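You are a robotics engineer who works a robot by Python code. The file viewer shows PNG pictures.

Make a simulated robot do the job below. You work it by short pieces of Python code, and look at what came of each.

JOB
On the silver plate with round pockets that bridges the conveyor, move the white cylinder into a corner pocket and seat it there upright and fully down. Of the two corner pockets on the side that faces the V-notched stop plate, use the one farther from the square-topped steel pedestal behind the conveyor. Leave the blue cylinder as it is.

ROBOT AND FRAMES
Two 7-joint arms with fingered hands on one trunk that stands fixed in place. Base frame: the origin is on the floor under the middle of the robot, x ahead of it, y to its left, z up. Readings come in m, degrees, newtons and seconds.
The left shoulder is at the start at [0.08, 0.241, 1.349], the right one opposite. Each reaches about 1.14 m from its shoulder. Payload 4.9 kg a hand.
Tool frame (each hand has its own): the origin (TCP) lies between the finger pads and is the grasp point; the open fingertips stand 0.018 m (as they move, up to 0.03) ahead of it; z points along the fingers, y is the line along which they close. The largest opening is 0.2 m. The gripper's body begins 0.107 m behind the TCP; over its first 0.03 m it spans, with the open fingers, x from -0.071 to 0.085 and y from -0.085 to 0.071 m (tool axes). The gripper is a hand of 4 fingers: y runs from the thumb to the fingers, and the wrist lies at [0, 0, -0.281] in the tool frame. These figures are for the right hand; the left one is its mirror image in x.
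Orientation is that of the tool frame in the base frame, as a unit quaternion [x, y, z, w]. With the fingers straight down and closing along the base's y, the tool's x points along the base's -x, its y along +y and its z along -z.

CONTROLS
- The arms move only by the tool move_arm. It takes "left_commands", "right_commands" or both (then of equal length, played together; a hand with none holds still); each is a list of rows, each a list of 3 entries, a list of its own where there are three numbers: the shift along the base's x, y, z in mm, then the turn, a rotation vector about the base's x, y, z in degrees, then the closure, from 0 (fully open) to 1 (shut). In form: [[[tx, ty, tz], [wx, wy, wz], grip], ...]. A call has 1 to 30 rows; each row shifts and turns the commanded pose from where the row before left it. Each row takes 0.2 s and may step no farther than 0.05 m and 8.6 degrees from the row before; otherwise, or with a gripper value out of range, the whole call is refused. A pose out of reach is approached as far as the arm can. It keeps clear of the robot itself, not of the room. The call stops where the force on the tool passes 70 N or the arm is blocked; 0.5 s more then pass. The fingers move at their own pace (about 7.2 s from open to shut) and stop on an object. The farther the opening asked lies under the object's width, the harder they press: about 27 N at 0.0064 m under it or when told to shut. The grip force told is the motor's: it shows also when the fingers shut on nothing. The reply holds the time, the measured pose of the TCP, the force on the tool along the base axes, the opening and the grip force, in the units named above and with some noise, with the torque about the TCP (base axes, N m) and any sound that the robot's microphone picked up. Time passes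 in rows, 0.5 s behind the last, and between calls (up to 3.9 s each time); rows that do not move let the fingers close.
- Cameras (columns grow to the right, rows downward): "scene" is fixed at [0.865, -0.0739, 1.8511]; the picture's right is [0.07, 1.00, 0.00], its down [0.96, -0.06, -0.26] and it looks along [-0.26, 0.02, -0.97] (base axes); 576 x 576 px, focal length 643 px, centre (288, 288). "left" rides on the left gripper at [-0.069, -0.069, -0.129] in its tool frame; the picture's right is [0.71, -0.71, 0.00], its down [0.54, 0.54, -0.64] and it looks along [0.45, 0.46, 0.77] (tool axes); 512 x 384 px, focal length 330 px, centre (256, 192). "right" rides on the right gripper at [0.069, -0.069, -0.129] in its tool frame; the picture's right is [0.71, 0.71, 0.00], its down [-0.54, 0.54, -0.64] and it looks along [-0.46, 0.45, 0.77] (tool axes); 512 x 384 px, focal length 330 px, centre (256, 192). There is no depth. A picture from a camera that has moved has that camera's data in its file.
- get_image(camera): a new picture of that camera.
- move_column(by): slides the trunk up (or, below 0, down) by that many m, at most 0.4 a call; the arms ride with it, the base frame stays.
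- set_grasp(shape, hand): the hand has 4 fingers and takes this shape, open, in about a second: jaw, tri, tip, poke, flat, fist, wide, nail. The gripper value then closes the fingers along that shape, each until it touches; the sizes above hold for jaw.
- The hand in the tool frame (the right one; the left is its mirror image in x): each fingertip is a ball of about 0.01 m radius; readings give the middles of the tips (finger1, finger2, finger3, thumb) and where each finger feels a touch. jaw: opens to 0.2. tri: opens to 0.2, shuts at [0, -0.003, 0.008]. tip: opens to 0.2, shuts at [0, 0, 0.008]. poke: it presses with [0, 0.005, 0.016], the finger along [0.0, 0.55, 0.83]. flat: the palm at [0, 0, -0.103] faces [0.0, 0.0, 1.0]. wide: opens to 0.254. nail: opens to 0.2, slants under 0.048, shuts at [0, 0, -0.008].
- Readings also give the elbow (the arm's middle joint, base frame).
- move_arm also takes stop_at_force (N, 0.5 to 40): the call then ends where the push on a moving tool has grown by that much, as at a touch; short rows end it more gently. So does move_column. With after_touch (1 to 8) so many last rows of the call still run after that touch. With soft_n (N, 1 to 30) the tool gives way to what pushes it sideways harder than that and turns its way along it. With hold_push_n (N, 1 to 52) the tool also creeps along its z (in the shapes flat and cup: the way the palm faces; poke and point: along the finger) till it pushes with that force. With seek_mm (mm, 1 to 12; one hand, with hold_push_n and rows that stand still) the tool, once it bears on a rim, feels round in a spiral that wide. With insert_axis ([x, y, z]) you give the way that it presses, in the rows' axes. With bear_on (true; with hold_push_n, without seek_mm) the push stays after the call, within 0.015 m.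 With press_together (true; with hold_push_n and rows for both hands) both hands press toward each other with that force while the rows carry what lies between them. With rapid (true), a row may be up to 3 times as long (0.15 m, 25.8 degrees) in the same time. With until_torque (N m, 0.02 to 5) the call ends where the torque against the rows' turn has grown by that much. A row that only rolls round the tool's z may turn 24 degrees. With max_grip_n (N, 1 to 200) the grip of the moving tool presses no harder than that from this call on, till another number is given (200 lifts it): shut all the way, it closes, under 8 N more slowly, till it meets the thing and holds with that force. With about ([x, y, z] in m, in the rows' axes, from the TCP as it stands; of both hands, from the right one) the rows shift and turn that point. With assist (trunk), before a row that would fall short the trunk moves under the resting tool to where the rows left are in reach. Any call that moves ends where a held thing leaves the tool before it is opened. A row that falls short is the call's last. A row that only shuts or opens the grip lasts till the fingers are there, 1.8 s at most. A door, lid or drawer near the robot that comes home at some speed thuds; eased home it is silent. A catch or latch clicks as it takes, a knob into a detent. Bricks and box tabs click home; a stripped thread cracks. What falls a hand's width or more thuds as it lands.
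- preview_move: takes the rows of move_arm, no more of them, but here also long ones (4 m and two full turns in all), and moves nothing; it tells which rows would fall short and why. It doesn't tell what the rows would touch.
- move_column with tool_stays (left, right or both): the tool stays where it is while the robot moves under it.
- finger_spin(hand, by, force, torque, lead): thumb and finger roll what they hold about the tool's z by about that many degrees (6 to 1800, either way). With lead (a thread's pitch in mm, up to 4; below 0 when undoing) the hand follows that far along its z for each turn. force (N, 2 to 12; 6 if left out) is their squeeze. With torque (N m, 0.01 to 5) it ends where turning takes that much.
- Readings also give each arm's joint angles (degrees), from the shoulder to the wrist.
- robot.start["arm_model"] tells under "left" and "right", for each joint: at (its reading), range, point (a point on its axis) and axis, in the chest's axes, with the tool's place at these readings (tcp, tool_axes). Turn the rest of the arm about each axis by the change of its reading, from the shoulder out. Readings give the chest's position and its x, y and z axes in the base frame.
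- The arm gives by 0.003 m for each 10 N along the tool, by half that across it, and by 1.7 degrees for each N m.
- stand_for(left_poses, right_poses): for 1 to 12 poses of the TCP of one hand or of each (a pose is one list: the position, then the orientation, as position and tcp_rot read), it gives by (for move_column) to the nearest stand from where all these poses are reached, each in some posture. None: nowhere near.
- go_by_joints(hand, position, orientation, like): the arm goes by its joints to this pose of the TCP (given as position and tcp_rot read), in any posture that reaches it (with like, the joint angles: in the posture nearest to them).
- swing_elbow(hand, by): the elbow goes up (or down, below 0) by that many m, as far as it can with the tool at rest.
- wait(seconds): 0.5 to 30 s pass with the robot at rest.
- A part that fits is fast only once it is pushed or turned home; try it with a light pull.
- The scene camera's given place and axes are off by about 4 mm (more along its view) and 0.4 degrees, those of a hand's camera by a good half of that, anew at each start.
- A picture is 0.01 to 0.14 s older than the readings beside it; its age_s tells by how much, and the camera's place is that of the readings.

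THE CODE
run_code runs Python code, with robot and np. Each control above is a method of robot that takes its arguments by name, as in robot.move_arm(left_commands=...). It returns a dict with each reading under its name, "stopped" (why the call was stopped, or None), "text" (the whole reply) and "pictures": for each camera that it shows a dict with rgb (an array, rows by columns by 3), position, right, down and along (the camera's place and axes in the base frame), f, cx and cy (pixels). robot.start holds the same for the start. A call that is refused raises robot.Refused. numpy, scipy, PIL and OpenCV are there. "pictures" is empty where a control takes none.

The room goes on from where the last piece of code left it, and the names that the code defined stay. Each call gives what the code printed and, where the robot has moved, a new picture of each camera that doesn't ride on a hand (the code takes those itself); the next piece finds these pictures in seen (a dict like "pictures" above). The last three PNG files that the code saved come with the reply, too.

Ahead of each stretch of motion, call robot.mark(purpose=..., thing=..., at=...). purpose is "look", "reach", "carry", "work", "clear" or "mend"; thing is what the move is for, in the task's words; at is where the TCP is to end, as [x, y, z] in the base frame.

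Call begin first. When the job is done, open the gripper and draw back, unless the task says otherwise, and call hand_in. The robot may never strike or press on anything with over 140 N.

Request:
begin()

```text
The code runs in /workdir/runs/start0.
time: 0.0
left_position: [0.6702, 0.1797, 1.1982]
left_tcp_rot: [0.001, 1.0, -0.001, 0.0]
left_ft_force: [0.4, 0.5, 0.2]
left_ft_torque: [0.02, 0.0, -0.02]
left_grip_width: 0.1999
left_grasp_force: 0.1
left_shape: jaw
left_fingertips: [[-0.1103, 0.0011, 0.0078], [-0.0006, 0.1099, 0.0082], [0.1105, 0.0004, 0.0078], [0.0001, -0.1102, 0.0085]]
left_joint angles: [43.6, 97.8, -79.9, 102.7, -80.2, 97.9, -29.5]
left_elbow: [0.4268, 0.5173, 1.4173]
right_position: [0.4211, -0.2655, 1.1671]
right_tcp_rot: [0.0, 1.0, 0.0, -0.001]
right_ft_force: [-0.2, 0.2, 0.3]
right_ft_torque: [0.02, -0.04, 0.04]
right_grip_width: 0.1998
right_grasp_force: 0.1
right_shape: jaw
right_fingertips: [[0.1088, -0.0001, 0.0087], [-0.0003, 0.1094, 0.0083], [-0.1086, 0.0005, 0.0085], [0.0003, -0.1101, 0.0082]]
right_joint angles: [64.1, 77.1, -65.1, 143.3, 102.3, -115.1, -10.9]
right_elbow: [0.3031, -0.6205, 1.2659]
trunk travel left (down, up): [-0.366, 0.474]
chest position: [0.0059, -0.0001, 1.3486]
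chest axes: [[1.0, -0.0002, -0.0043], [0.0002, 1.0, 0.0005], [0.0043, -0.0005, 1.0]]
at 0 s; pictures: scene
```

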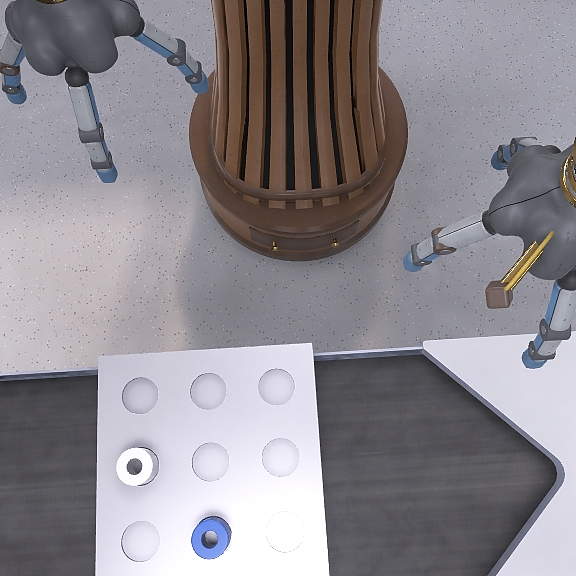

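```python
from PIL import Image
import json
print(robot.start.keys())
def save(p,name,scale=1):
    im=Image.fromarray(np.asarray(p['rgb']).astype(np.uint8))
    if scale!=1: im=im.resize((im.width*scale,im.height*scale),Image.LANCZOS)
    im.save(name)
P={}
for c in ['scene','left','right']:
    r=robot.get_image(camera=c)
    p=r['pictures'][c]; P[c]=p
    print(c,{k:v for k,v in p.items() if k!='rgb'})
    save(p,c+'0.png',2)
print(robot.start['arm_model'])
```

```text
dict_keys(['stopped', 'text', 'time', 'left_position', 'left_tcp_rot', 'left_ft_force', 'left_ft_torque', 'left_grip_width', 'left_grasp_force', 'left_shape', 'left_fingertips', 'left_joint angles', 'left_elbow', 'right_position', 'right_tcp_rot', 'right_ft_force', 'right_ft_torque', 'right_grip_width', 'right_grasp_force', 'right_shape', 'right_fingertips', 'right_joint angles', 'right_elbow', 'trunk travel left (down, up)', 'chest position', 'chest axes', 'pictures', 'arm_model'])
scene {'position': array([ 0.865 , -0.0739,  1.8511]), 'right': array([0.0657, 0.9978, 0.    ]), 'down': array([ 0.9638, -0.0634, -0.259 ]), 'along': array([-0.2584,  0.017 , -0.9659]), 'f': 642.7, 'cx': 288.0, 'cy': 288.0, 'age_s': 0.082}
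left {'position': array([0.7405, 0.1116, 1.3258]), 'right': array([-7.070e-01, -7.072e-01, -5.000e-04]), 'down': array([-0.5415,  0.5409,  0.6436]), 'along': array([-0.4548,  0.4553, -0.7654]), 'f': 330.4, 'cx': 256.0, 'cy': 192.0, 'age_s': 0.094}
right {'position': array([ 0.3526, -0.3359,  1.2956]), 'right': array([-0.7073,  0.707 ,  0.001 ]), 'down': array([0.5411, 0.5406, 0.6442]), 'along': array([ 0.4549,  0.4562, -0.7649]), 'f': 330.4, 'cx': 256.0, 'cy': 192.0, 'age_s': 0.098}
{'left': {'at': [43.59, 97.81, -79.93, 102.66, -80.24, 97.93, -29.55], 'range': [[-107.0, 107.0], [-66.0, 124.0], [-147.0, 147.0], [2.0, 147.0], [-164.0, 164.0], [-115.0, 115.0], [-172.0, 172.0]], 'point': [[0.0738, 0.2416, 0.1107], [0.0742, 0.2416, 0.0004], [0.1704, 0.3332, 0.019], [0.4222, 0.5169, 0.0697], [0.5216, 0.4241, 0.0956], [0.6585, 0.1823, 0.1353], [0.659, 0.1823, 0.0653]], 'axis': [[-0.0043, 0.0005, 1.0], [0.6895, -0.7243, 0.0033], [-0.7169, -0.6832, -0.1387], [0.2216, -0.0348, -0.9745], [-0.4877, 0.8614, -0.1416], [0.8698, 0.4934, 0.0062], [-0.0073, 0.0001, 1.0]], 'slides': [False, False, False, False, False, False, False], 'tcp': [0.6605, 0.1822, -0.1454], 'tool_axes': [[-1.0, -0.0003, -0.0073], [-0.0003, 1.0, -0.0001], [0.0073, -0.0001, -1.0]]}, 'right': {'at': [64.11, 77.09, -65.05, 143.3, 102.3, -115.13, -10.95], 'range': [[-107.0, 107.0], [-66.0, 124.0], [-147.0, 147.0], [2.0, 147.0], [-164.0, 164.0], [-115.0, 115.0], [-172.0, 172.0]], 'point': [[0.0738, -0.2402, 0.1109], [0.0742, -0.2403, 0.0006], [0.1315, -0.3579, -0.0291], [0.3004, -0.6196, -0.0812], [0.3617, -0.5135, -0.0167], [0.4091, -0.2639, 0.1026], [0.4096, -0.264, 0.0326]], 'axis': [[0.0043, -0.0005, -1.0], [-0.8996, -0.4366, -0.0036], [0.4266, -0.877, -0.2212], [-0.2948, -0.366, 0.8827], [0.169, 0.8892, 0.4251], [0.9817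, -0.1902, 0.0077], [0.0076, -0.0009, -1.0]], 'slides': [False, False, False, False, False, False, False], 'tcp': [0.4112, -0.2641, -0.1781], 'tool_axes': [[-1.0, 0.0003, -0.0076], [0.0003, 1.0, -0.0009], [0.0076, -0.0009, -1.0]]}}
at 0 s; pictures: scene0.png, left0.png, right0.png
```

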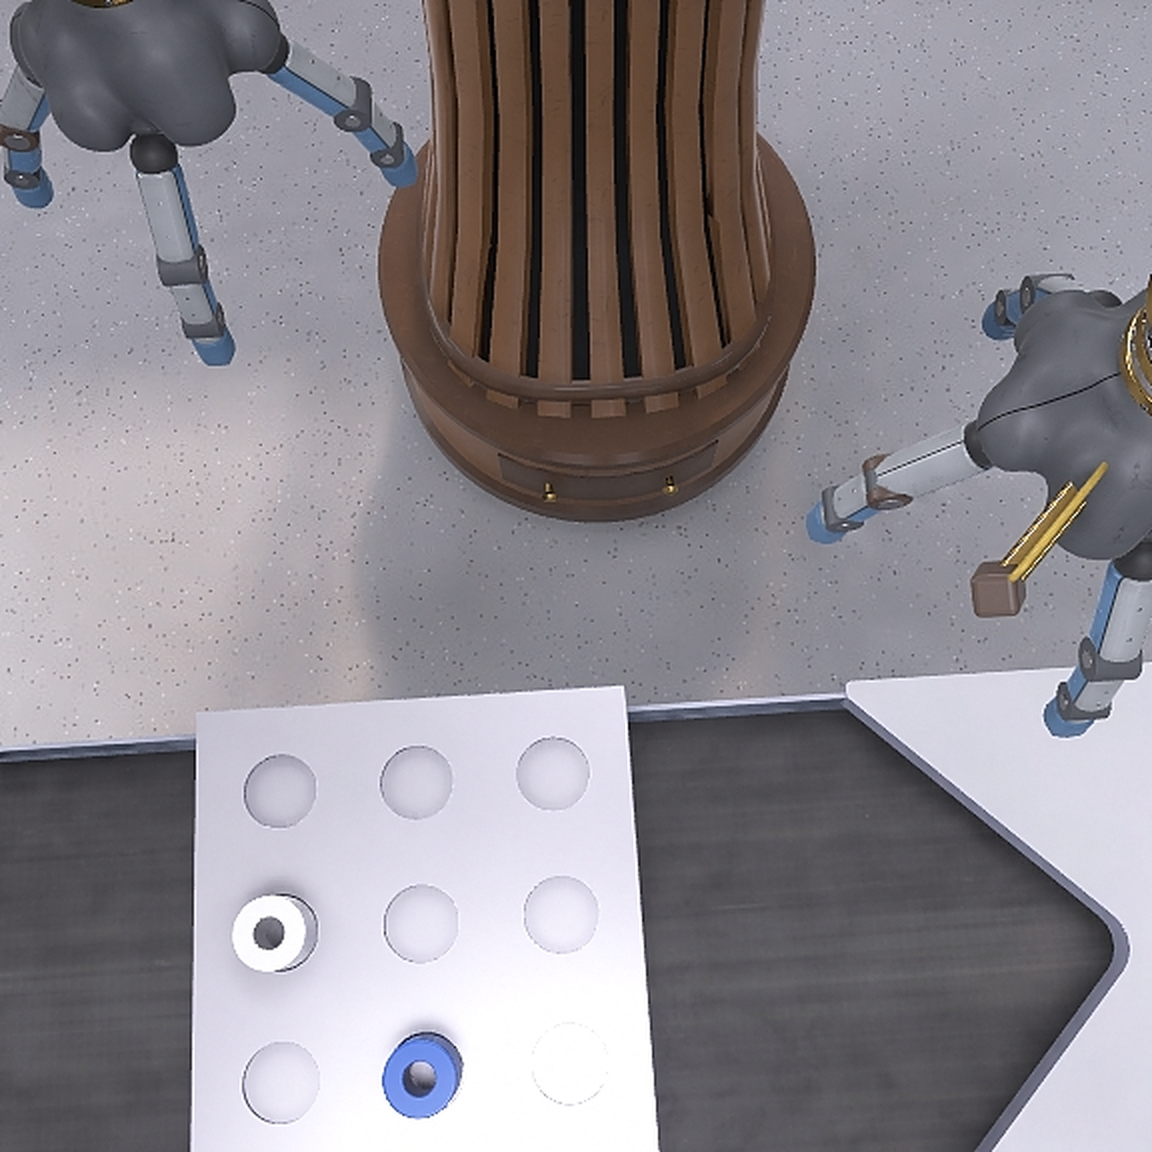

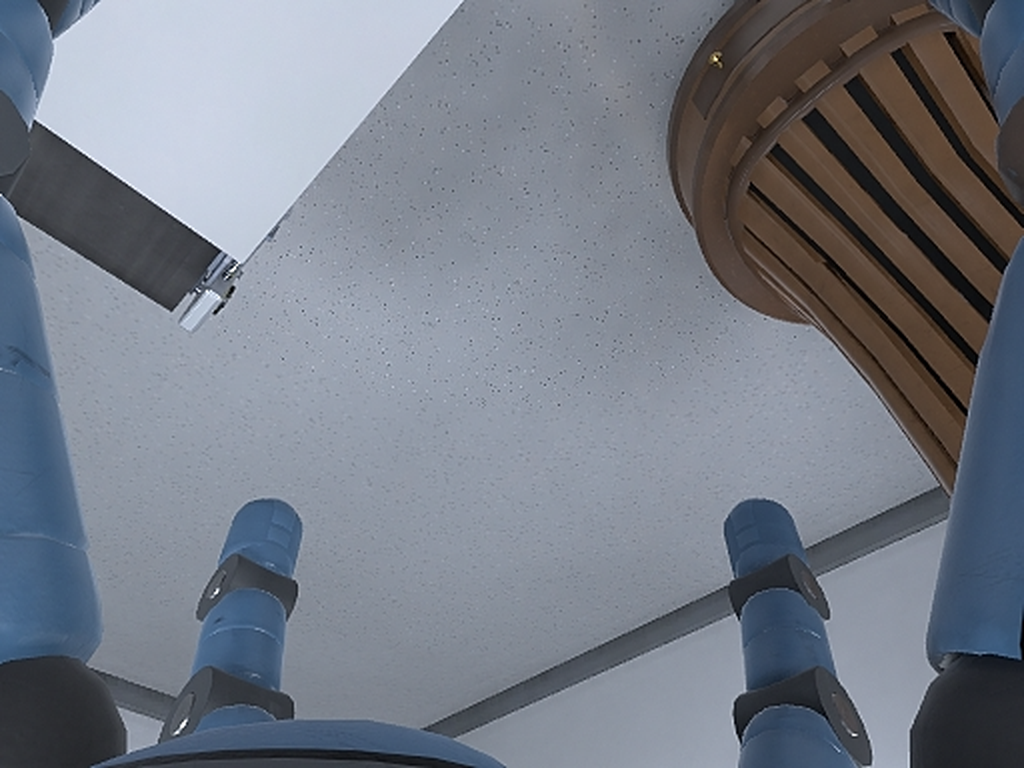

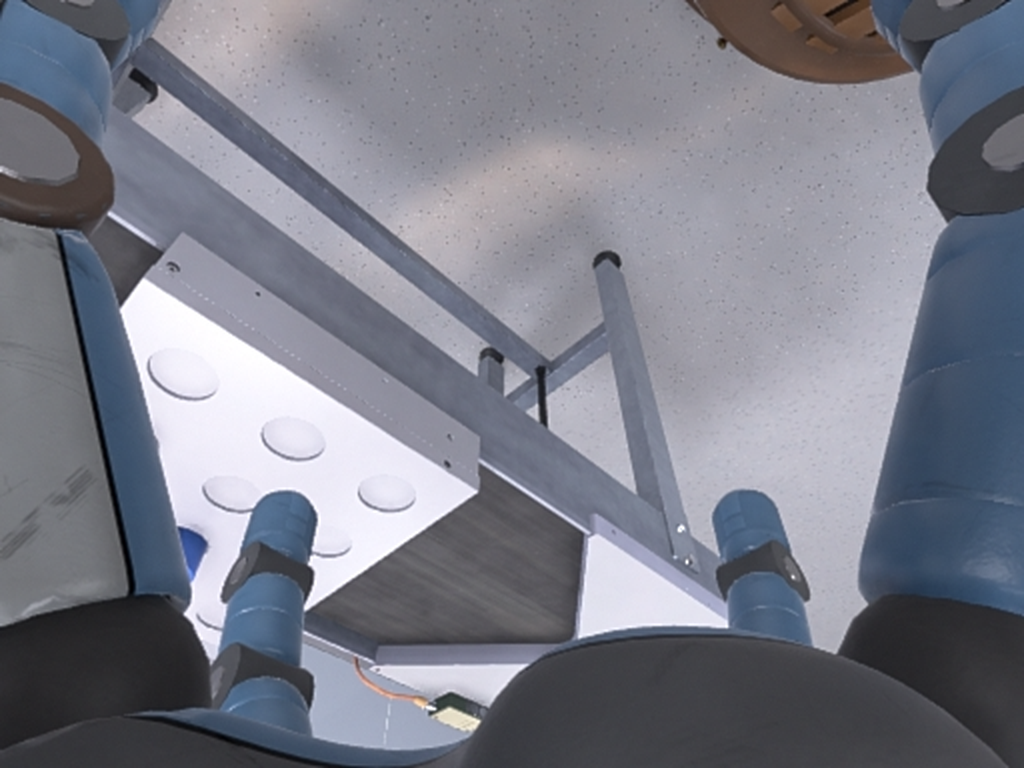

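```python
def ray(p,u,v):
    d=np.array(p['along'])+np.array(p['right'])*(u-p['cx'])/p['f']+np.array(p['down'])*(v-p['cy'])/p['f']
    return np.array(p['position']),d/np.linalg.norm(d)
def tri(rs):
    A=np.zeros((3,3));b=np.zeros(3)
    for o,d in rs:
        M=np.eye(3)-np.outer(d,d);A+=M;b+=M@o
    x=np.linalg.solve(A,b)
    return x,[np.linalg.norm(np.cross(x-o,d)) for o,d in rs]
def onz(p,u,v,z):
    o,d=ray(p,u,v);return o+d*(z-o[2])/d[2]
def proj(p,X):
    d=np.asarray(X)-np.array(p['position'])
    z=d@np.array(p['along'])
    return np.stack([p['cx']+p['f']*(d@np.array(p['right']))/z,p['cy']+p['f']*(d@np.array(p['down']))/z],-1)
np.set_printoptions(precision=4,suppress=True)
pairs=[((280,791),(183,373)),((416,782),(293,438)),((553,773),(387,492)),((421,923),(231,494)),((624,687),(479,491)),((197,713),(145,277))]
for a,b in pairs:
    print(tri([ray(P['scene'],a[0]/2,a[1]/2),ray(P['right'],b[0]/2,b[1]/2)]))
def crop(p,box,s,name,gamma=1):
    a=np.asarray(p['rgb']).astype(np.uint8)
    if gamma!=1: a=(255*(a/255.)**gamma).astype(np.uint8)
    im=Image.fromarray(a).crop(box); im=im.resize((im.width*s,im.height*s),Image.BICUBIC); im.save(name)
crop(P['scene'],(90,420,250,576),7,'c1.png',2)
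crop(P['scene'],(170,330,330,490),7,'c2.png',2)
crop(P['right'],(40,230,270,384),5,'c3.png')
```

```text
(array([ 0.7594, -0.286 ,  0.8993]), [np.float64(0.0014285129141980654), np.float64(0.001428512914198193)])
(array([ 0.7597, -0.1864,  0.8993]), [np.float64(0.0017331285970041252), np.float64(0.0017331285970040191)])
(array([ 0.7601, -0.086 ,  0.8976]), [np.float64(0.002335069830712687), np.float64(0.0023350698307127325)])
(array([ 0.8601, -0.1864,  0.8999]), [np.float64(0.0020613252956672694), np.float64(0.0020613252956672677)])
(array([ 0.6995, -0.0283,  0.8981]), [np.float64(0.0017911962902637476), np.float64(0.0017911962902637032)])
(array([ 0.6976, -0.3462,  0.9005]), [np.float64(0.0006128416710021723), np.float64(0.0006128416710021698)])
at 0 s; pictures: c1.png, c2.png, c3.png
```

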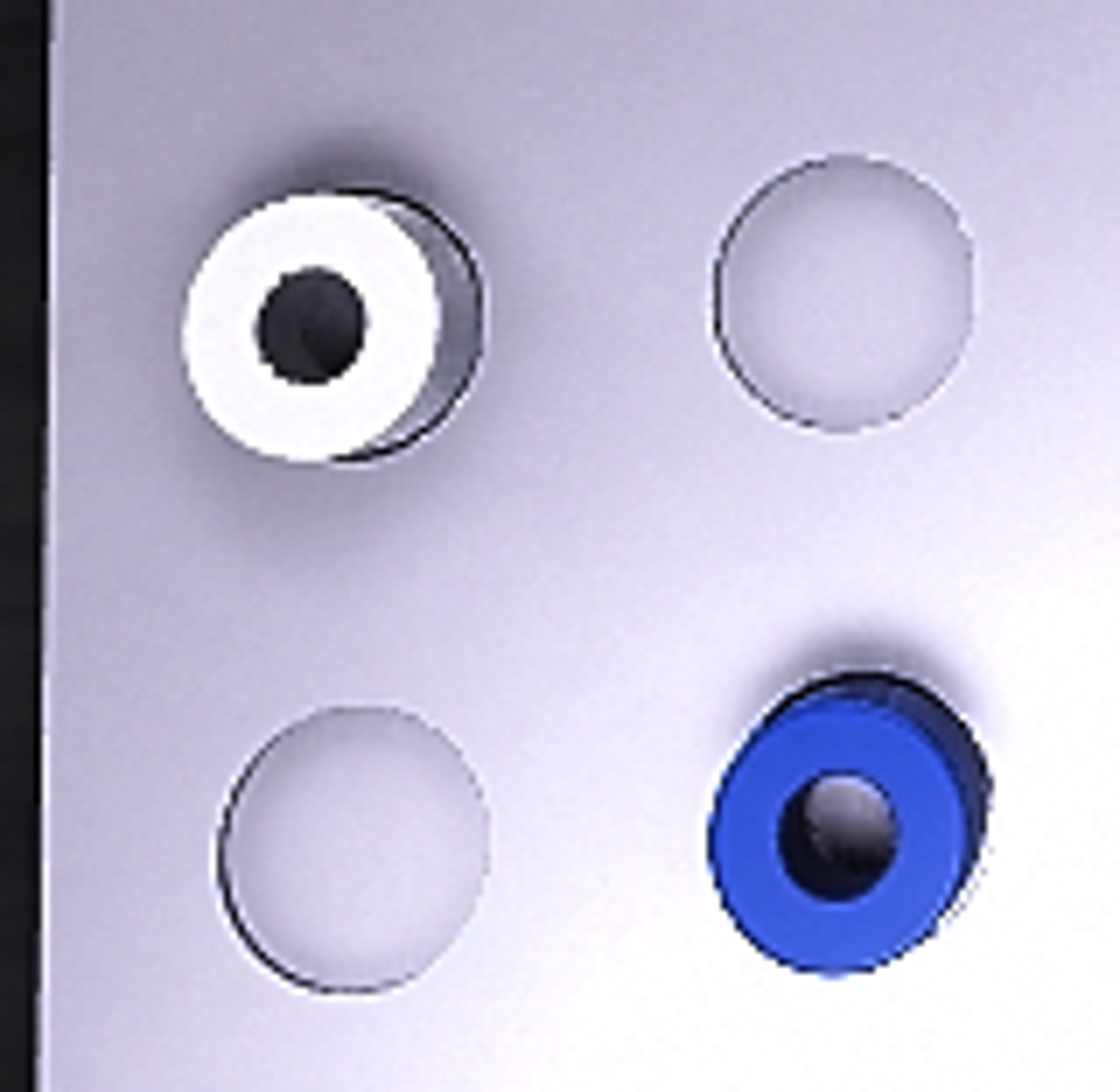

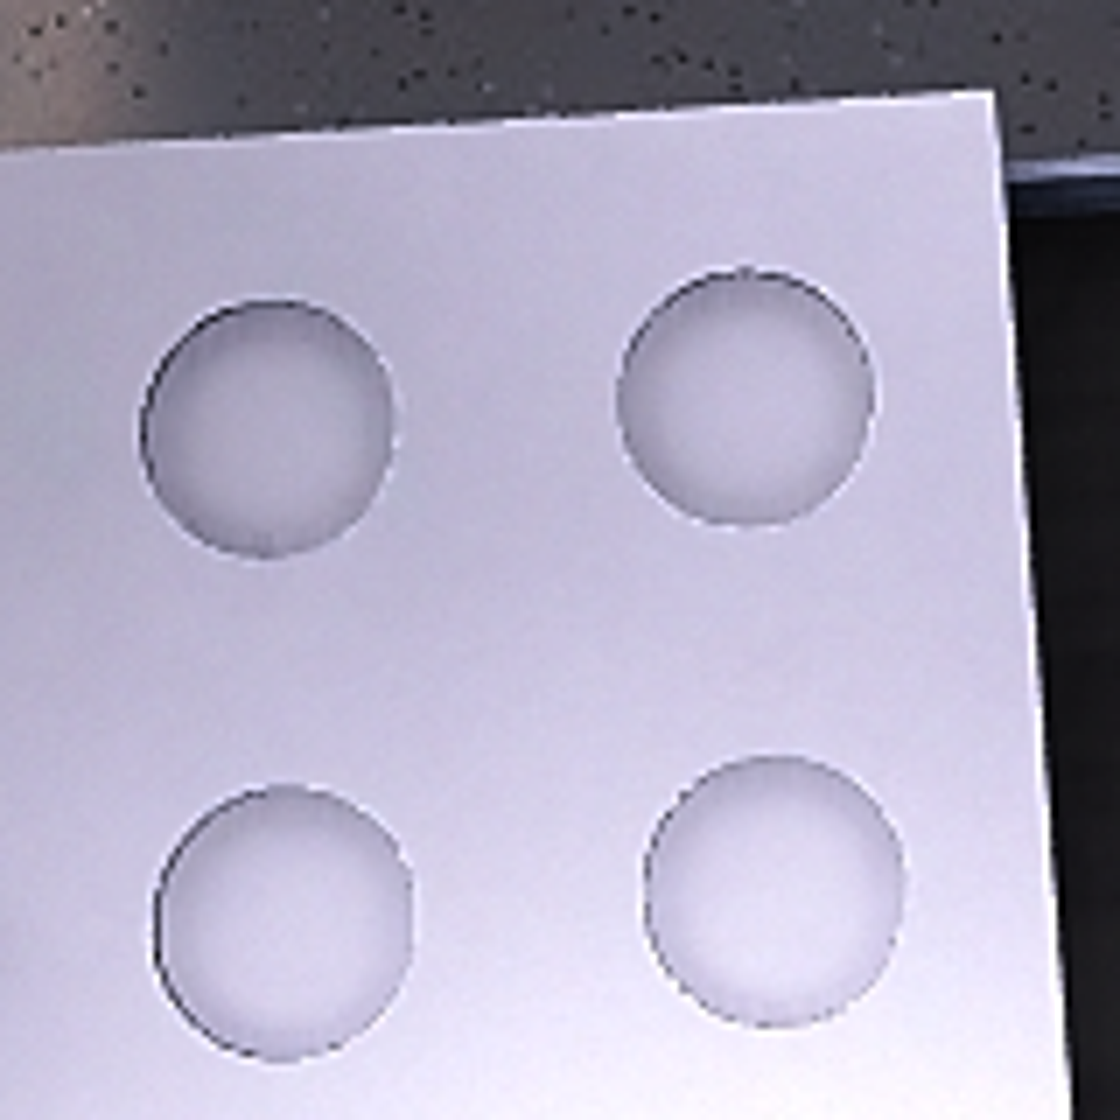

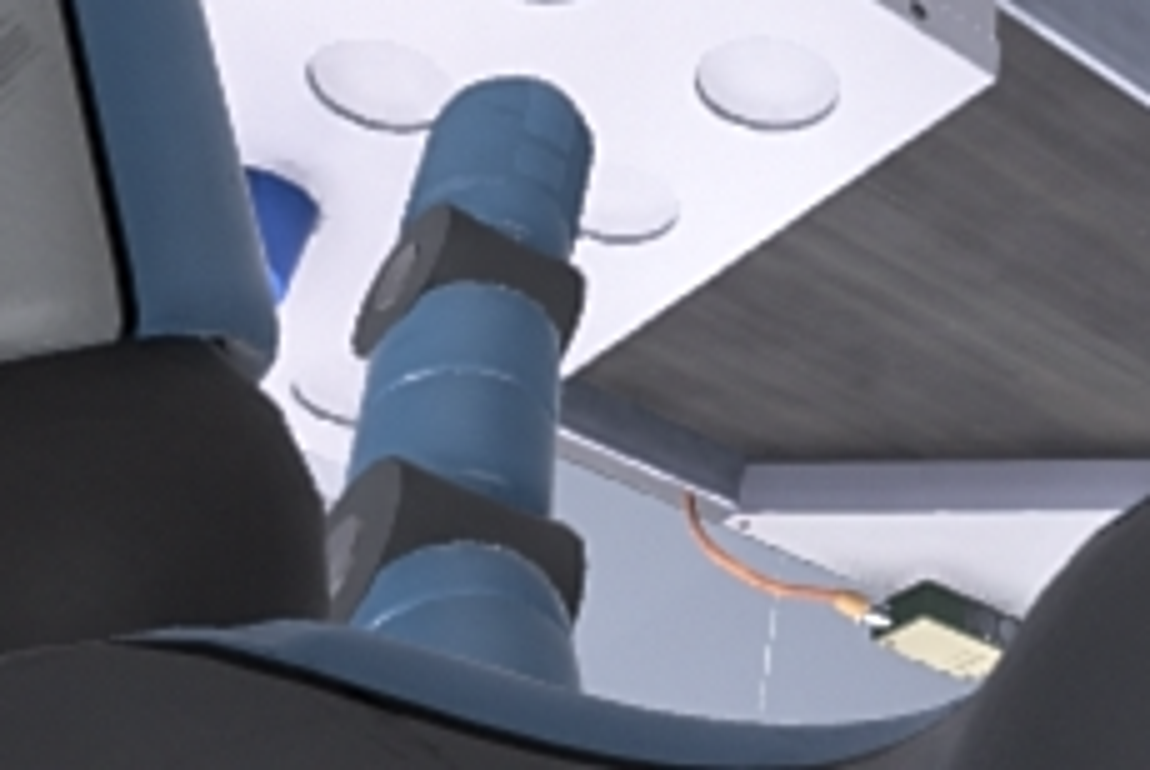

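```python
S=P['scene']
for z in [0.899,0.93,0.94,0.945,0.95,0.96]:
    c=onz(S,90+311/7,420+326/7,z); l=onz(S,90+183/7,420+330/7,z); r_=onz(S,90+441/7,420+322/7,z)
    cb=onz(S,90+837/7,420+836/7,z)
    print(z,c,np.linalg.norm(l-r_),cb)
for (u,v) in [(90+845/7,420+293/7),(90+354/7,420+850/7),(140,395.5),(170+746/7,330+397/7),(170+267/7,330+429/7),(170+774/7,330+891/7),(285,531.5)]:
    print(onz(S,u,v,0.899))
print(np.linalg.norm(onz(S,170+616/7,330+397/7,.899)-onz(S,170+877/7,330+397/7,.899)))
st=robot.start
p0=np.array(st['right_position'])
tgt=np.array([0.86,-0.286,1.03])
d=(tgt-p0)*1000
r=robot.preview_move(right_commands=[[list(d),[0,0,0],0.4],[[0,0,-97],[0,0,0],0.4],[[0,0,30],[0,0,0],0.4],[[-100,200,0],[0,0,0],0.4],[[0,0,-30],[0,0,0],0.4]])
print(r['text'])
```

```text
0.899 [ 0.8592 -0.2932  0.899 ] 0.05253272279418924 [ 0.9637 -0.1895  0.899 ]
0.93 [ 0.8594 -0.286   0.93  ] 0.050822278086049624 [ 0.9605 -0.1857  0.93  ]
0.94 [ 0.8595 -0.2837  0.94  ] 0.050270521728585045 [ 0.9594 -0.1845  0.94  ]
0.945 [ 0.8595 -0.2826  0.945 ] 0.04999464354985287 [ 0.9589 -0.1839  0.945 ]
0.95 [ 0.8595 -0.2814  0.95  ] 0.049718765371120584 [ 0.9584 -0.1833  0.95  ]
0.96 [ 0.8596 -0.2791  0.96  ] 0.04916700901365618 [ 0.9574 -0.1821  0.96  ]
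[ 0.8599 -0.1843  0.899 ]
[ 0.96   -0.2851  0.899 ]
[ 0.759  -0.2846  0.899 ]
[ 0.7594 -0.0838  0.899 ]
[ 0.7595 -0.1846  0.899 ]
[ 0.8601 -0.0842  0.899 ]
[ 0.9603 -0.0843  0.899 ]
0.05492114347563604
every row is in reach
right fingertips at the last pose, as now bent (base frame): [[0.65, -0.085, 0.925], [0.759, 0.024, 0.925], [0.868, -0.085, 0.925], [0.759, -0.195, 0.925]]
at 0 s; pictures: scene
```

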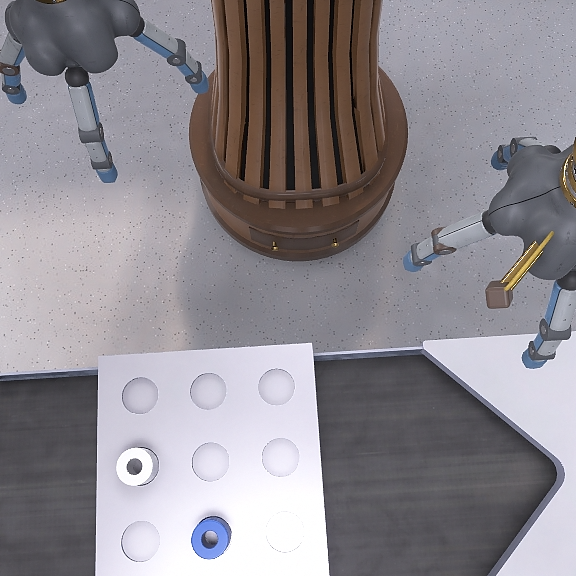

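```python
def smooth(n):
    t=np.linspace(0,1,n+1); return (1-np.cos(np.pi*t))/2
def rows_from(pts,grips):
    pts=np.asarray(pts); d=np.diff(pts,axis=0)*1000
    if np.isscalar(grips): grips=[grips]*len(d)
    return [[[float(x) for x in dd],[0,0,0],float(g)] for dd,g in zip(d,grips)]
def show(r):
    print('stopped',r['stopped'])
    print('\n'.join(l for l in r['text'].split('\n') if not l.startswith('left')))
hover=np.array([0.86,-0.285,1.0])
robot.mark(purpose='reach',thing='white cylinder',at=[0.86,-0.285,0.932])
n=20;s=smooth(n)[:,None]
ctrl=np.array([0.80,-0.282,1.12])
pts=(1-s)**2*p0+2*s*(1-s)*ctrl+s**2*hover
r=robot.move_arm(right_commands=rows_from(pts,np.linspace(0,0.52,n+1)[1:]))
show(r)
H1=robot.get_image(camera='right')['pictures']['right']
save(H1,'h1.png',2)
```

```text
stopped None
time: 5.2
right_position: [0.8593, -0.2838, 0.9997]
right_tcp_rot: [0.0, 1.0, 0.0, -0.001]
right_ft_force: [0.3, 0.0, 0.1]
right_ft_torque: [0.01, 0.02, -0.01]
right_grip_width: 0.0961
right_grasp_force: 0.1
right_shape: jaw
right_fingertips: [[0.0576, -0.0003, 0.0082], [0.0005, 0.0581, 0.0077], [-0.0568, -0.0004, 0.008], [-0.0005, -0.0581, 0.0073]]
right_joint angles: [33.6, 85.1, -90.2, 63.3, 85.6, -87.4, -60.2]
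right_elbow: [0.4732, -0.4537, 1.3046]
right joints allow a turn about the tool's z of: [230.0, -110.0]
trunk travel left (down, up): [-0.366, 0.474]
chest position: [0.0082, 0.0002, 1.3451]
chest axes: [[1.0, 0.0, -0.0057], [0.0, 1.0, 0.0001], [0.0057, -0.0001, 1.0]]
at 5 s; pictures: scene, h1.png
```

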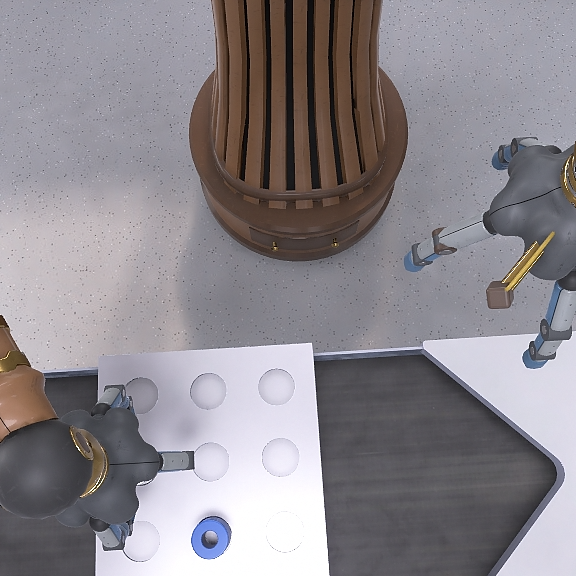

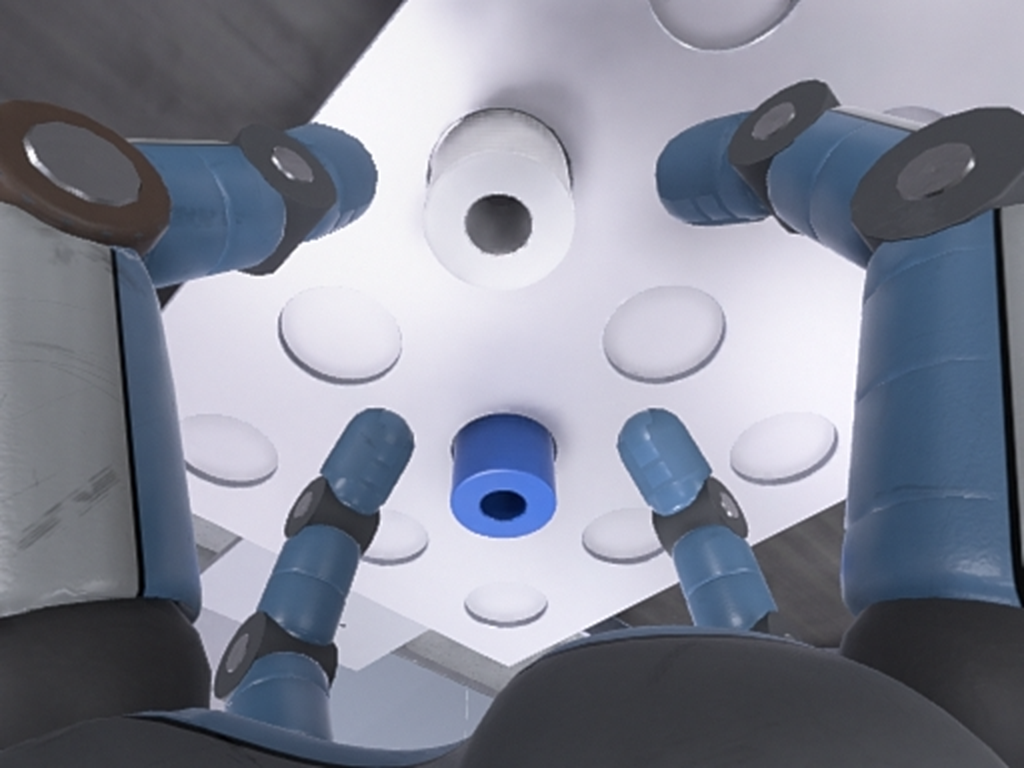

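```python
crop(H1,(80,230,300,384),5,'c1.png',1.5)
crop(H1,(195,40,305,160),9,'c2.png',2.5)
for nm,(u,v) in dict(a=(340,335),b=(664,334),c=(784,448),d=(506,604),e=(226,450),corner=(510,667),ped=(357,670)).items():
    print(nm,onz(H1,u/2,v/2,0.899))
print(tri([ray(S,90+311/7,420+326/7),ray(H1,498.5/2,224/2)]))
print(tri([ray(S,90+837/7,420+836/7),ray(H1,503/2,504.5/2)]))
print(tri([ray(S,90+845/7,420+293/7),ray(H1,664/2,334/2)]))
print(tri([ray(S,90+354/7,420+850/7),ray(H1,340/2,335/2)]))
print(tri([ray(S,170+774/7,330+891/7),ray(H1,784/2,448/2)]))
for z in [.93,.935,.94,.945]: print(z,onz(H1,498.5/2,224/2,z))
from scipy.spatial.transform import Rotation as Rot
R=Rot.from_quat(r['right_tcp_rot']).as_matrix()
tips=np.array(r['right_position'])+np.array(r['right_fingertips'])@R.T
print(proj(H1,tips)*2)
print({k:v for k,v in H1.items() if k!='rgb'})
```

```text
a [ 0.9587 -0.289   0.899 ]
b [ 0.8604 -0.191   0.899 ]
c [ 0.8602 -0.0924  0.899 ]
d [ 1.0571 -0.0919  0.899 ]
e [ 1.0565 -0.2879  0.899 ]
corner [ 1.1128 -0.0329  0.899 ]
ped [ 1.1927 -0.1075  0.899 ]
(array([ 0.8608, -0.2868,  0.9308]), [np.float64(0.0016398557805247314), np.float64(0.0016398557805246514)])
(array([ 0.9614, -0.1865,  0.93  ]), [np.float64(0.0012051940808691217), np.float64(0.001205194080869414)])
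(array([ 0.8612, -0.1856,  0.8921]), [np.float64(0.0014206284986860193), np.float64(0.0014206284986857782)])
(array([ 0.9612, -0.287 ,  0.8945]), [np.float64(0.0011184316477644864), np.float64(0.0011184316477643819)])
(array([ 0.8612, -0.0846,  0.8924]), [np.float64(0.00110490449489569), np.float64(0.001104904494895538)])
0.93 [ 0.8625 -0.2873  0.93  ]
0.935 [ 0.8607 -0.289   0.935 ]
0.94 [ 0.8589 -0.2907  0.94  ]
0.945 [ 0.857  -0.2924  0.945 ]
[[701.0735 180.3982]
 [653.8744 447.1117]
 [376.8557 444.6508]
 [322.4366 183.3677]]
{'position': array([ 0.7897, -0.3545,  1.1297]), 'right': array([-0.7067,  0.7075,  0.0024]), 'down': array([0.5432, 0.5405, 0.6425]), 'along': array([ 0.4532,  0.4554, -0.7664]), 'f': 330.4, 'cx': 256.0, 'cy': 192.0, 'age_s': 0.092}
at 5 s; pictures: c1.png, c2.png
```

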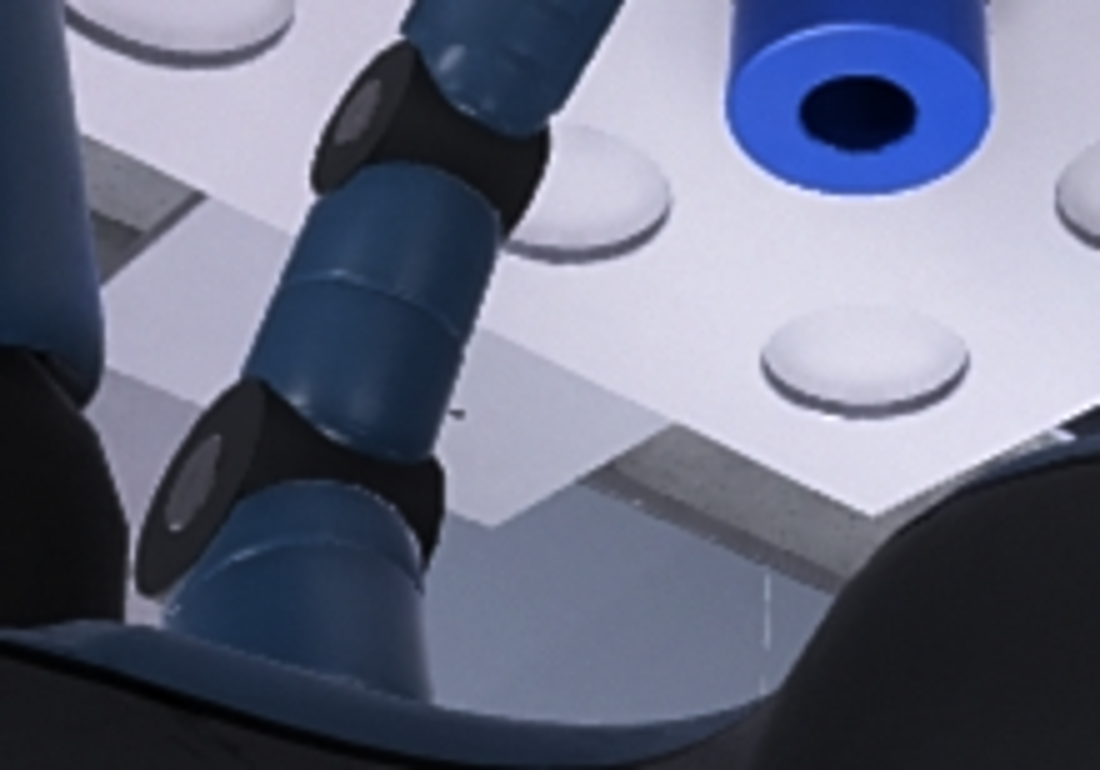

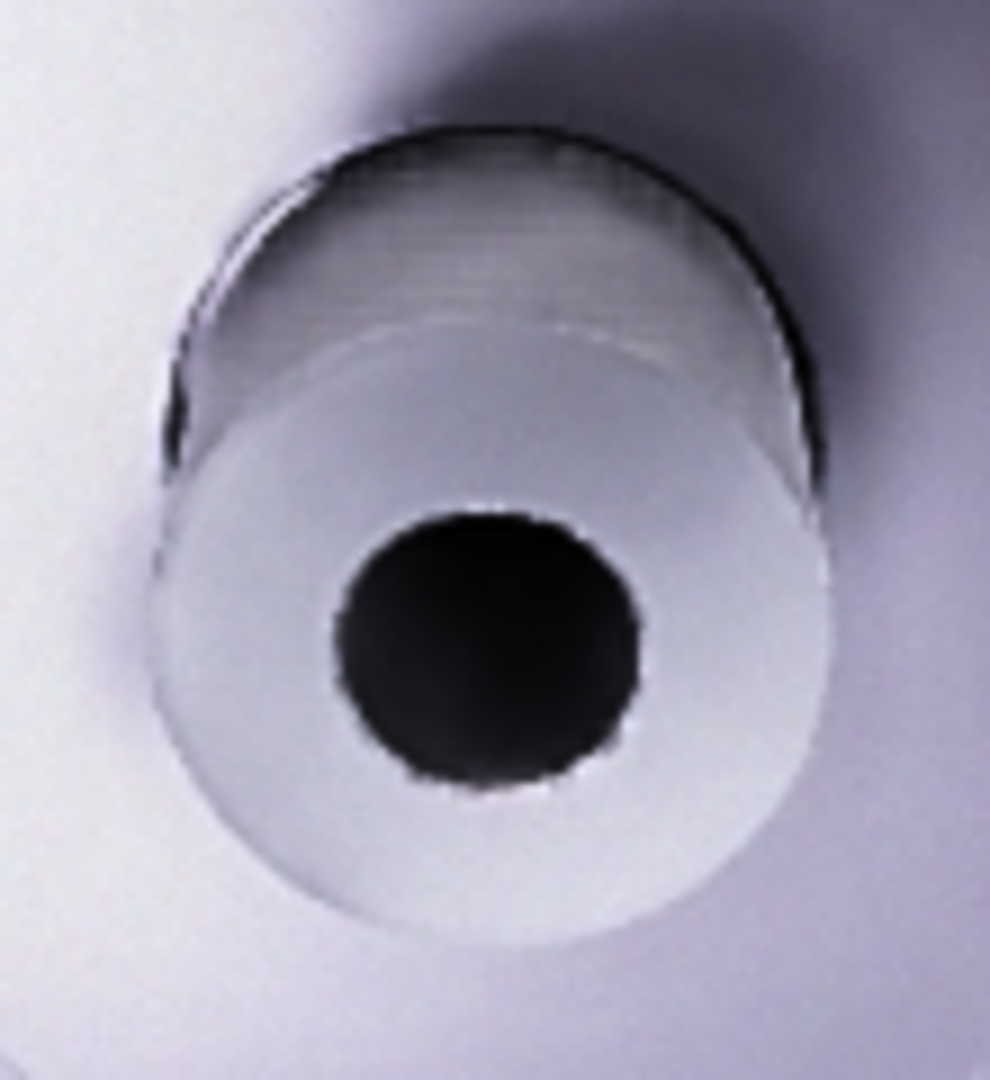

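```python
from scipy.optimize import least_squares
from scipy.ndimage import map_coordinates, gaussian_filter
def adj(p,e):
    B=np.stack([p['right'],p['down'],p['along']],1)
    B2=B@Rot.from_rotvec(e[3:]).as_matrix()
    q=dict(p);q['position']=np.array(p['position'])+B@e[:3];q['right'],q['down'],q['along']=B2.T
    return q
obsS={(0,0):(140,395.5),(0,1):(170+267/7,330+429/7),(0,2):(170+746/7,330+397/7),(1,1):(90+845/7,420+293/7),(1,2):(170+774/7,330+891/7),(2,0):(90+354/7,420+850/7),(2,2):(285,531.5)}
obs0={(0,0):(183.5/2,373.5/2),(0,1):(293.5/2,438/2),(0,2):(40+767/5,230+82/5)}
obs1={(2,0):(340/2,335/2),(1,1):(664.5/2,334/2),(1,2):(784/2,448/2),(3,2):(80+866/5,230+360/5)}
def G(x,i,j):
    c,s=np.cos(x[3]),np.sin(x[3]);a,b=(i-1)*x[4],j*x[4]
    return np.array([x[0]+c*a-s*b,x[1]+s*a+c*b,x[2]])
def res(x):
    s_=adj(S,x[5:11]);a=adj(P['right'],x[11:17]);b=adj(H1,x[11:17]);o=[]
    for p,ob,sg in((s_,obsS,.4),(a,obs0,.7),(b,obs1,.7)):
        for k,uv in ob.items(): o+=list((proj(p,G(x,*k))-uv)/sg)
    o+=list((proj(s_,x[17:20])-(90+311/7,420+326/7))/.4)+list((proj(b,x[17:20])-(195+488/9,40+648/9))/.7)
    o+=list(x[5:8]/[.003,.003,.006])+list(x[8:11]/.005)+list(x[11:14]/.002)+list(x[14:17]/.003)+[(x[4]-.1)/.001]
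    return np.array(o)
x0=np.r_[.86,-.286,.897,0,.1,np.zeros(12),.86,-.286,.933]
f=least_squares(res,x0,x_scale=.001)
print(f.x,f.cost);print(np.sqrt(np.diag(np.linalg.inv(f.jac.T@f.jac))))
X=f.x;print(G(X,0,2))
```

```text
[ 0.8606 -0.2877  0.8963 -0.0017  0.0999 -0.0014  0.0014  0.007  -0.0018
 -0.0024  0.0002  0.0007  0.0007 -0.0006  0.0022 -0.0001  0.0034  0.8607
 -0.2876  0.9332] 3.9720748862414803
[0.002  0.002  0.0024 0.0027 0.0004 0.0026 0.0026 0.0035 0.0031 0.0031
 0.0029 0.0019 0.0019 0.0019 0.0024 0.0022 0.0021 0.002  0.002  0.0027]
[ 0.7611 -0.0878  0.8963]
at 5 s; pictures: none, as the robot has not moved
```

```python
robot.mark(purpose='reach',thing='white cylinder',at=[0.8607,-0.2876,0.924])
cur=np.array(r['right_position']);g=np.array([0.8607,-0.2876,0.924])
n=8;s=smooth(n)[:,None]
pts=cur+(g-cur)*np.c_[np.minimum(1,s*2),np.minimum(1,s*2),s]
r=robot.move_arm(right_commands=rows_from(pts,np.linspace(.52,.66,n+1)[1:]))
show(r)
H2=robot.get_image(camera='right')['pictures']['right'];r2=r
save(H2,'h2.png',2)
print(proj(adj(H2,X[11:17]),X[17:20])*2)
```

```text
stopped None
time: 7.3
right_position: [0.8612, -0.286, 0.9248]
right_tcp_rot: [0.0, 1.0, 0.0, -0.001]
right_ft_force: [0.1, -0.8, -0.1]
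right_ft_torque: [-0.03, -0.01, 0.01]
right_grip_width: 0.0669
right_grasp_force: 0.1
right_shape: jaw
right_fingertips: [[0.0376, -0.0008, 0.006], [0.0007, 0.0385, 0.0057], [-0.0384, -0.0002, 0.0062], [0.0001, -0.0414, 0.0072]]
right_joint angles: [32.4, 79.7, -92.3, 59.5, 82.2, -82.7, -62.1]
right_elbow: [0.4742, -0.4383, 1.2663]
right joints allow a turn about the tool's z of: [240.0, -100.0]
trunk travel left (down, up): [-0.366, 0.474]
chest position: [0.0085, 0.0009, 1.3489]
chest axes: [[1.0, 0.0, -0.0057], [0.0, 1.0, 0.0], [0.0057, 0.0, 1.0]]
[513.731  370.0146]
at 7 s; pictures: scene, h2.png
```

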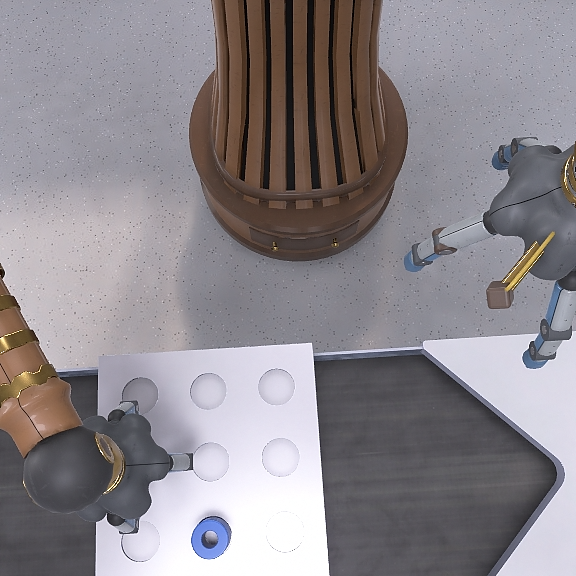

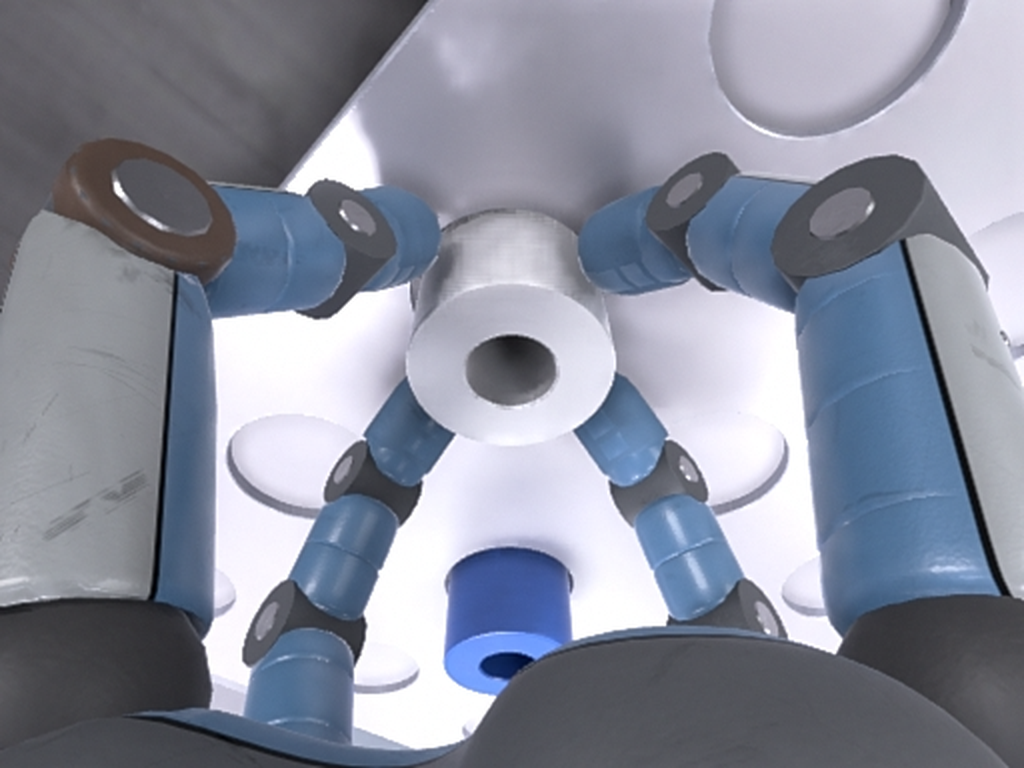

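```python
r=robot.move_arm(right_commands=[[[-0.2,-1.6,-0.5],[0,0,0],0.68],[[0,0,0],[0,0,0],1.0],[[0,0,0],[0,0,0],1.0],[[0,0,0],[0,0,0],1.0]],max_grip_n=18)
show(r)
H3=robot.get_image(camera='right')['pictures']['right'];r3=r
save(H3,'h3.png',2)
```

```text
stopped None
time: 9.2
right_position: [0.8589, -0.2884, 0.9241]
right_tcp_rot: [0.0, 1.0, 0.0, -0.001]
right_ft_force: [0.9, -0.3, -0.6]
right_mean force: [0.29, 0.4, 0.06]
right_ft_torque: [0.02, 0.02, 0.0]
right_grip_width: 0.046
right_grasp_force: 18.5
right_shape: jaw
right_fingertips: [[0.0307, 0.0005, 0.0072], [0.0003, 0.0318, 0.008], [-0.0323, -0.0007, 0.0078], [0.0001, -0.0308, 0.0068]]
right_touch: [[0.0245, 0.0001, 0.0085], [0.0005, 0.0251, 0.0086], [-0.0263, -0.0006, 0.0077], [-0.0006, -0.0248, 0.0072]]
right_joint angles: [32.6, 79.7, -92.3, 59.8, 82.1, -82.7, -62.1]
right_elbow: [0.4747, -0.4441, 1.2647]
right joints allow a turn about the tool's z of: [240.0, -100.0]
trunk travel left (down, up): [-0.366, 0.474]
chest position: [0.0086, 0.0008, 1.3489]
chest axes: [[1.0, 0.0, -0.0058], [0.0, 1.0, 0.0001], [0.0058, -0.0001, 1.0]]
at 9 s; pictures: scene, h3.png
```

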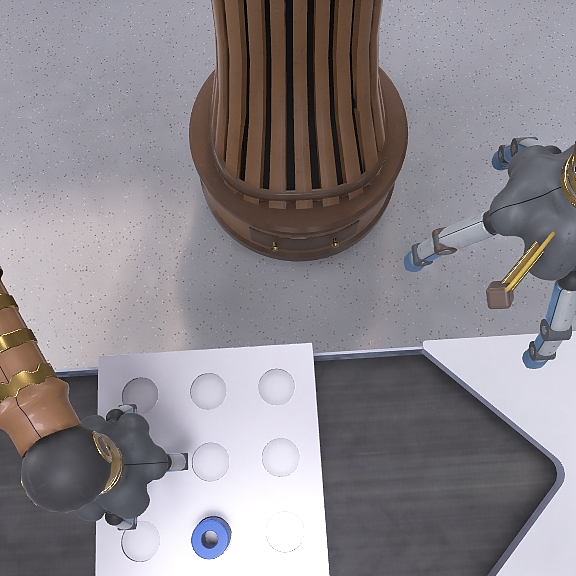

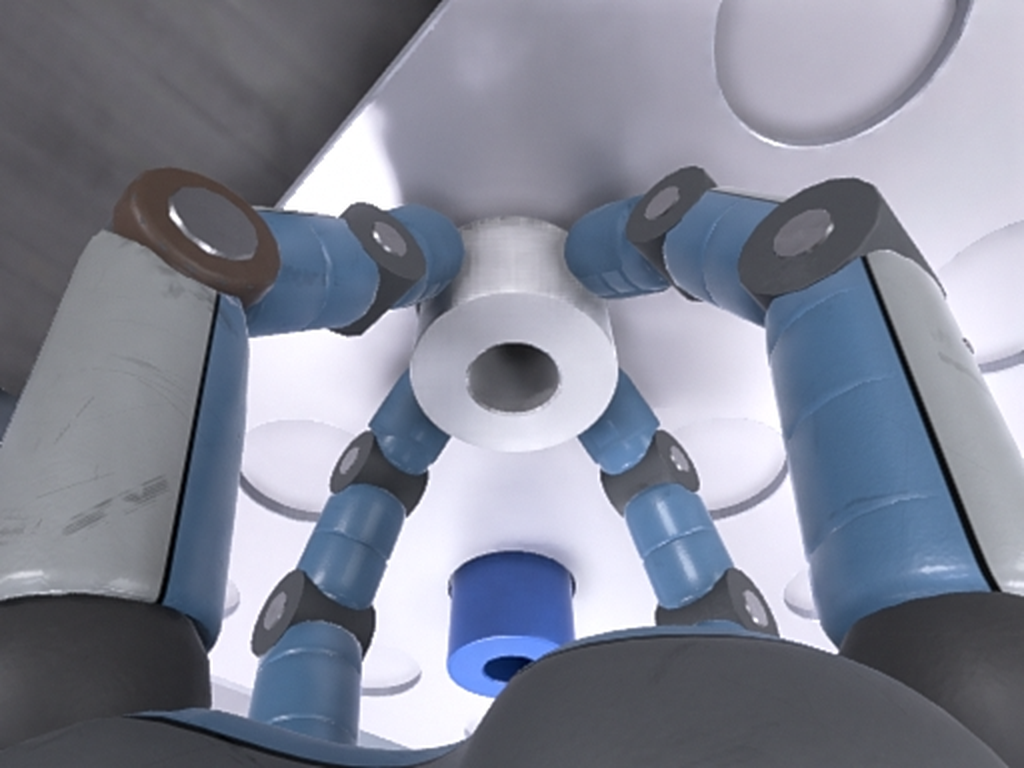

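```python
print('cyl top seen',onz(adj(H3,X[11:17]),513.5/2,377.5/2,X[19]))
cur=np.array(r['right_position']);g=np.array([0.760,-0.088,0.940])
robot.mark(purpose='carry',thing='white cylinder',at=[0.760,-0.088,0.924])
n=20;t=np.linspace(0,1,n+1)
def ss(a,b): 
    u=np.clip((t-a)/(b-a),0,1);return (1-np.cos(np.pi*u))/2
h=ss(.15,.92)
zz=cur[2]+0.04*ss(0,.38)+(g[2]-cur[2]-0.04)*ss(.65,1)
pts=np.c_[cur[0]+(g[0]-cur[0])*h,cur[1]+(g[1]-cur[1])*h,zz]
r=robot.move_arm(right_commands=rows_from(pts,1.0))
show(r)
q=robot.get_image(camera='right');H4=q['pictures']['right'];r4=r
print(q.get('right_position'))
save(H4,'h4.png',2)
```

```text
cyl top seen [ 0.8612 -0.2877  0.9332]
stopped None
time: 13.5
right_position: [0.7618, -0.09, 0.9397]
right_tcp_rot: [0.0, 1.0, 0.0, -0.001]
right_ft_force: [-0.3, 0.1, -0.7]
right_ft_torque: [0.02, -0.01, 0.0]
right_grip_width: 0.0461
right_grasp_force: 18.3
right_shape: jaw
right_fingertips: [[0.0307, 0.0005, 0.0072], [0.0003, 0.0318, 0.008], [-0.0323, -0.0007, 0.0078], [0.0001, -0.0308, 0.0068]]
right_touch: [[0.0239, 0.0, 0.0083], [-0.0003, 0.0256, 0.0083], [-0.0257, -0.0001, 0.0077], [0.0003, -0.0245, 0.0069]]
right_joint angles: [27.1, 80.1, -93.9, 82.0, 80.6, -84.7, -34.3]
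right_elbow: [0.4901, -0.4045, 1.268]
right joints allow a turn about the tool's z of: [210.0, -130.0]
trunk travel left (down, up): [-0.366, 0.474]
chest position: [0.0072, 0.0006, 1.3496]
chest axes: [[1.0, 0.0, -0.0056], [0.0, 1.0, -0.0005], [0.0056, 0.0005, 1.0]]
None
at 14 s; pictures: scene, h4.png
```

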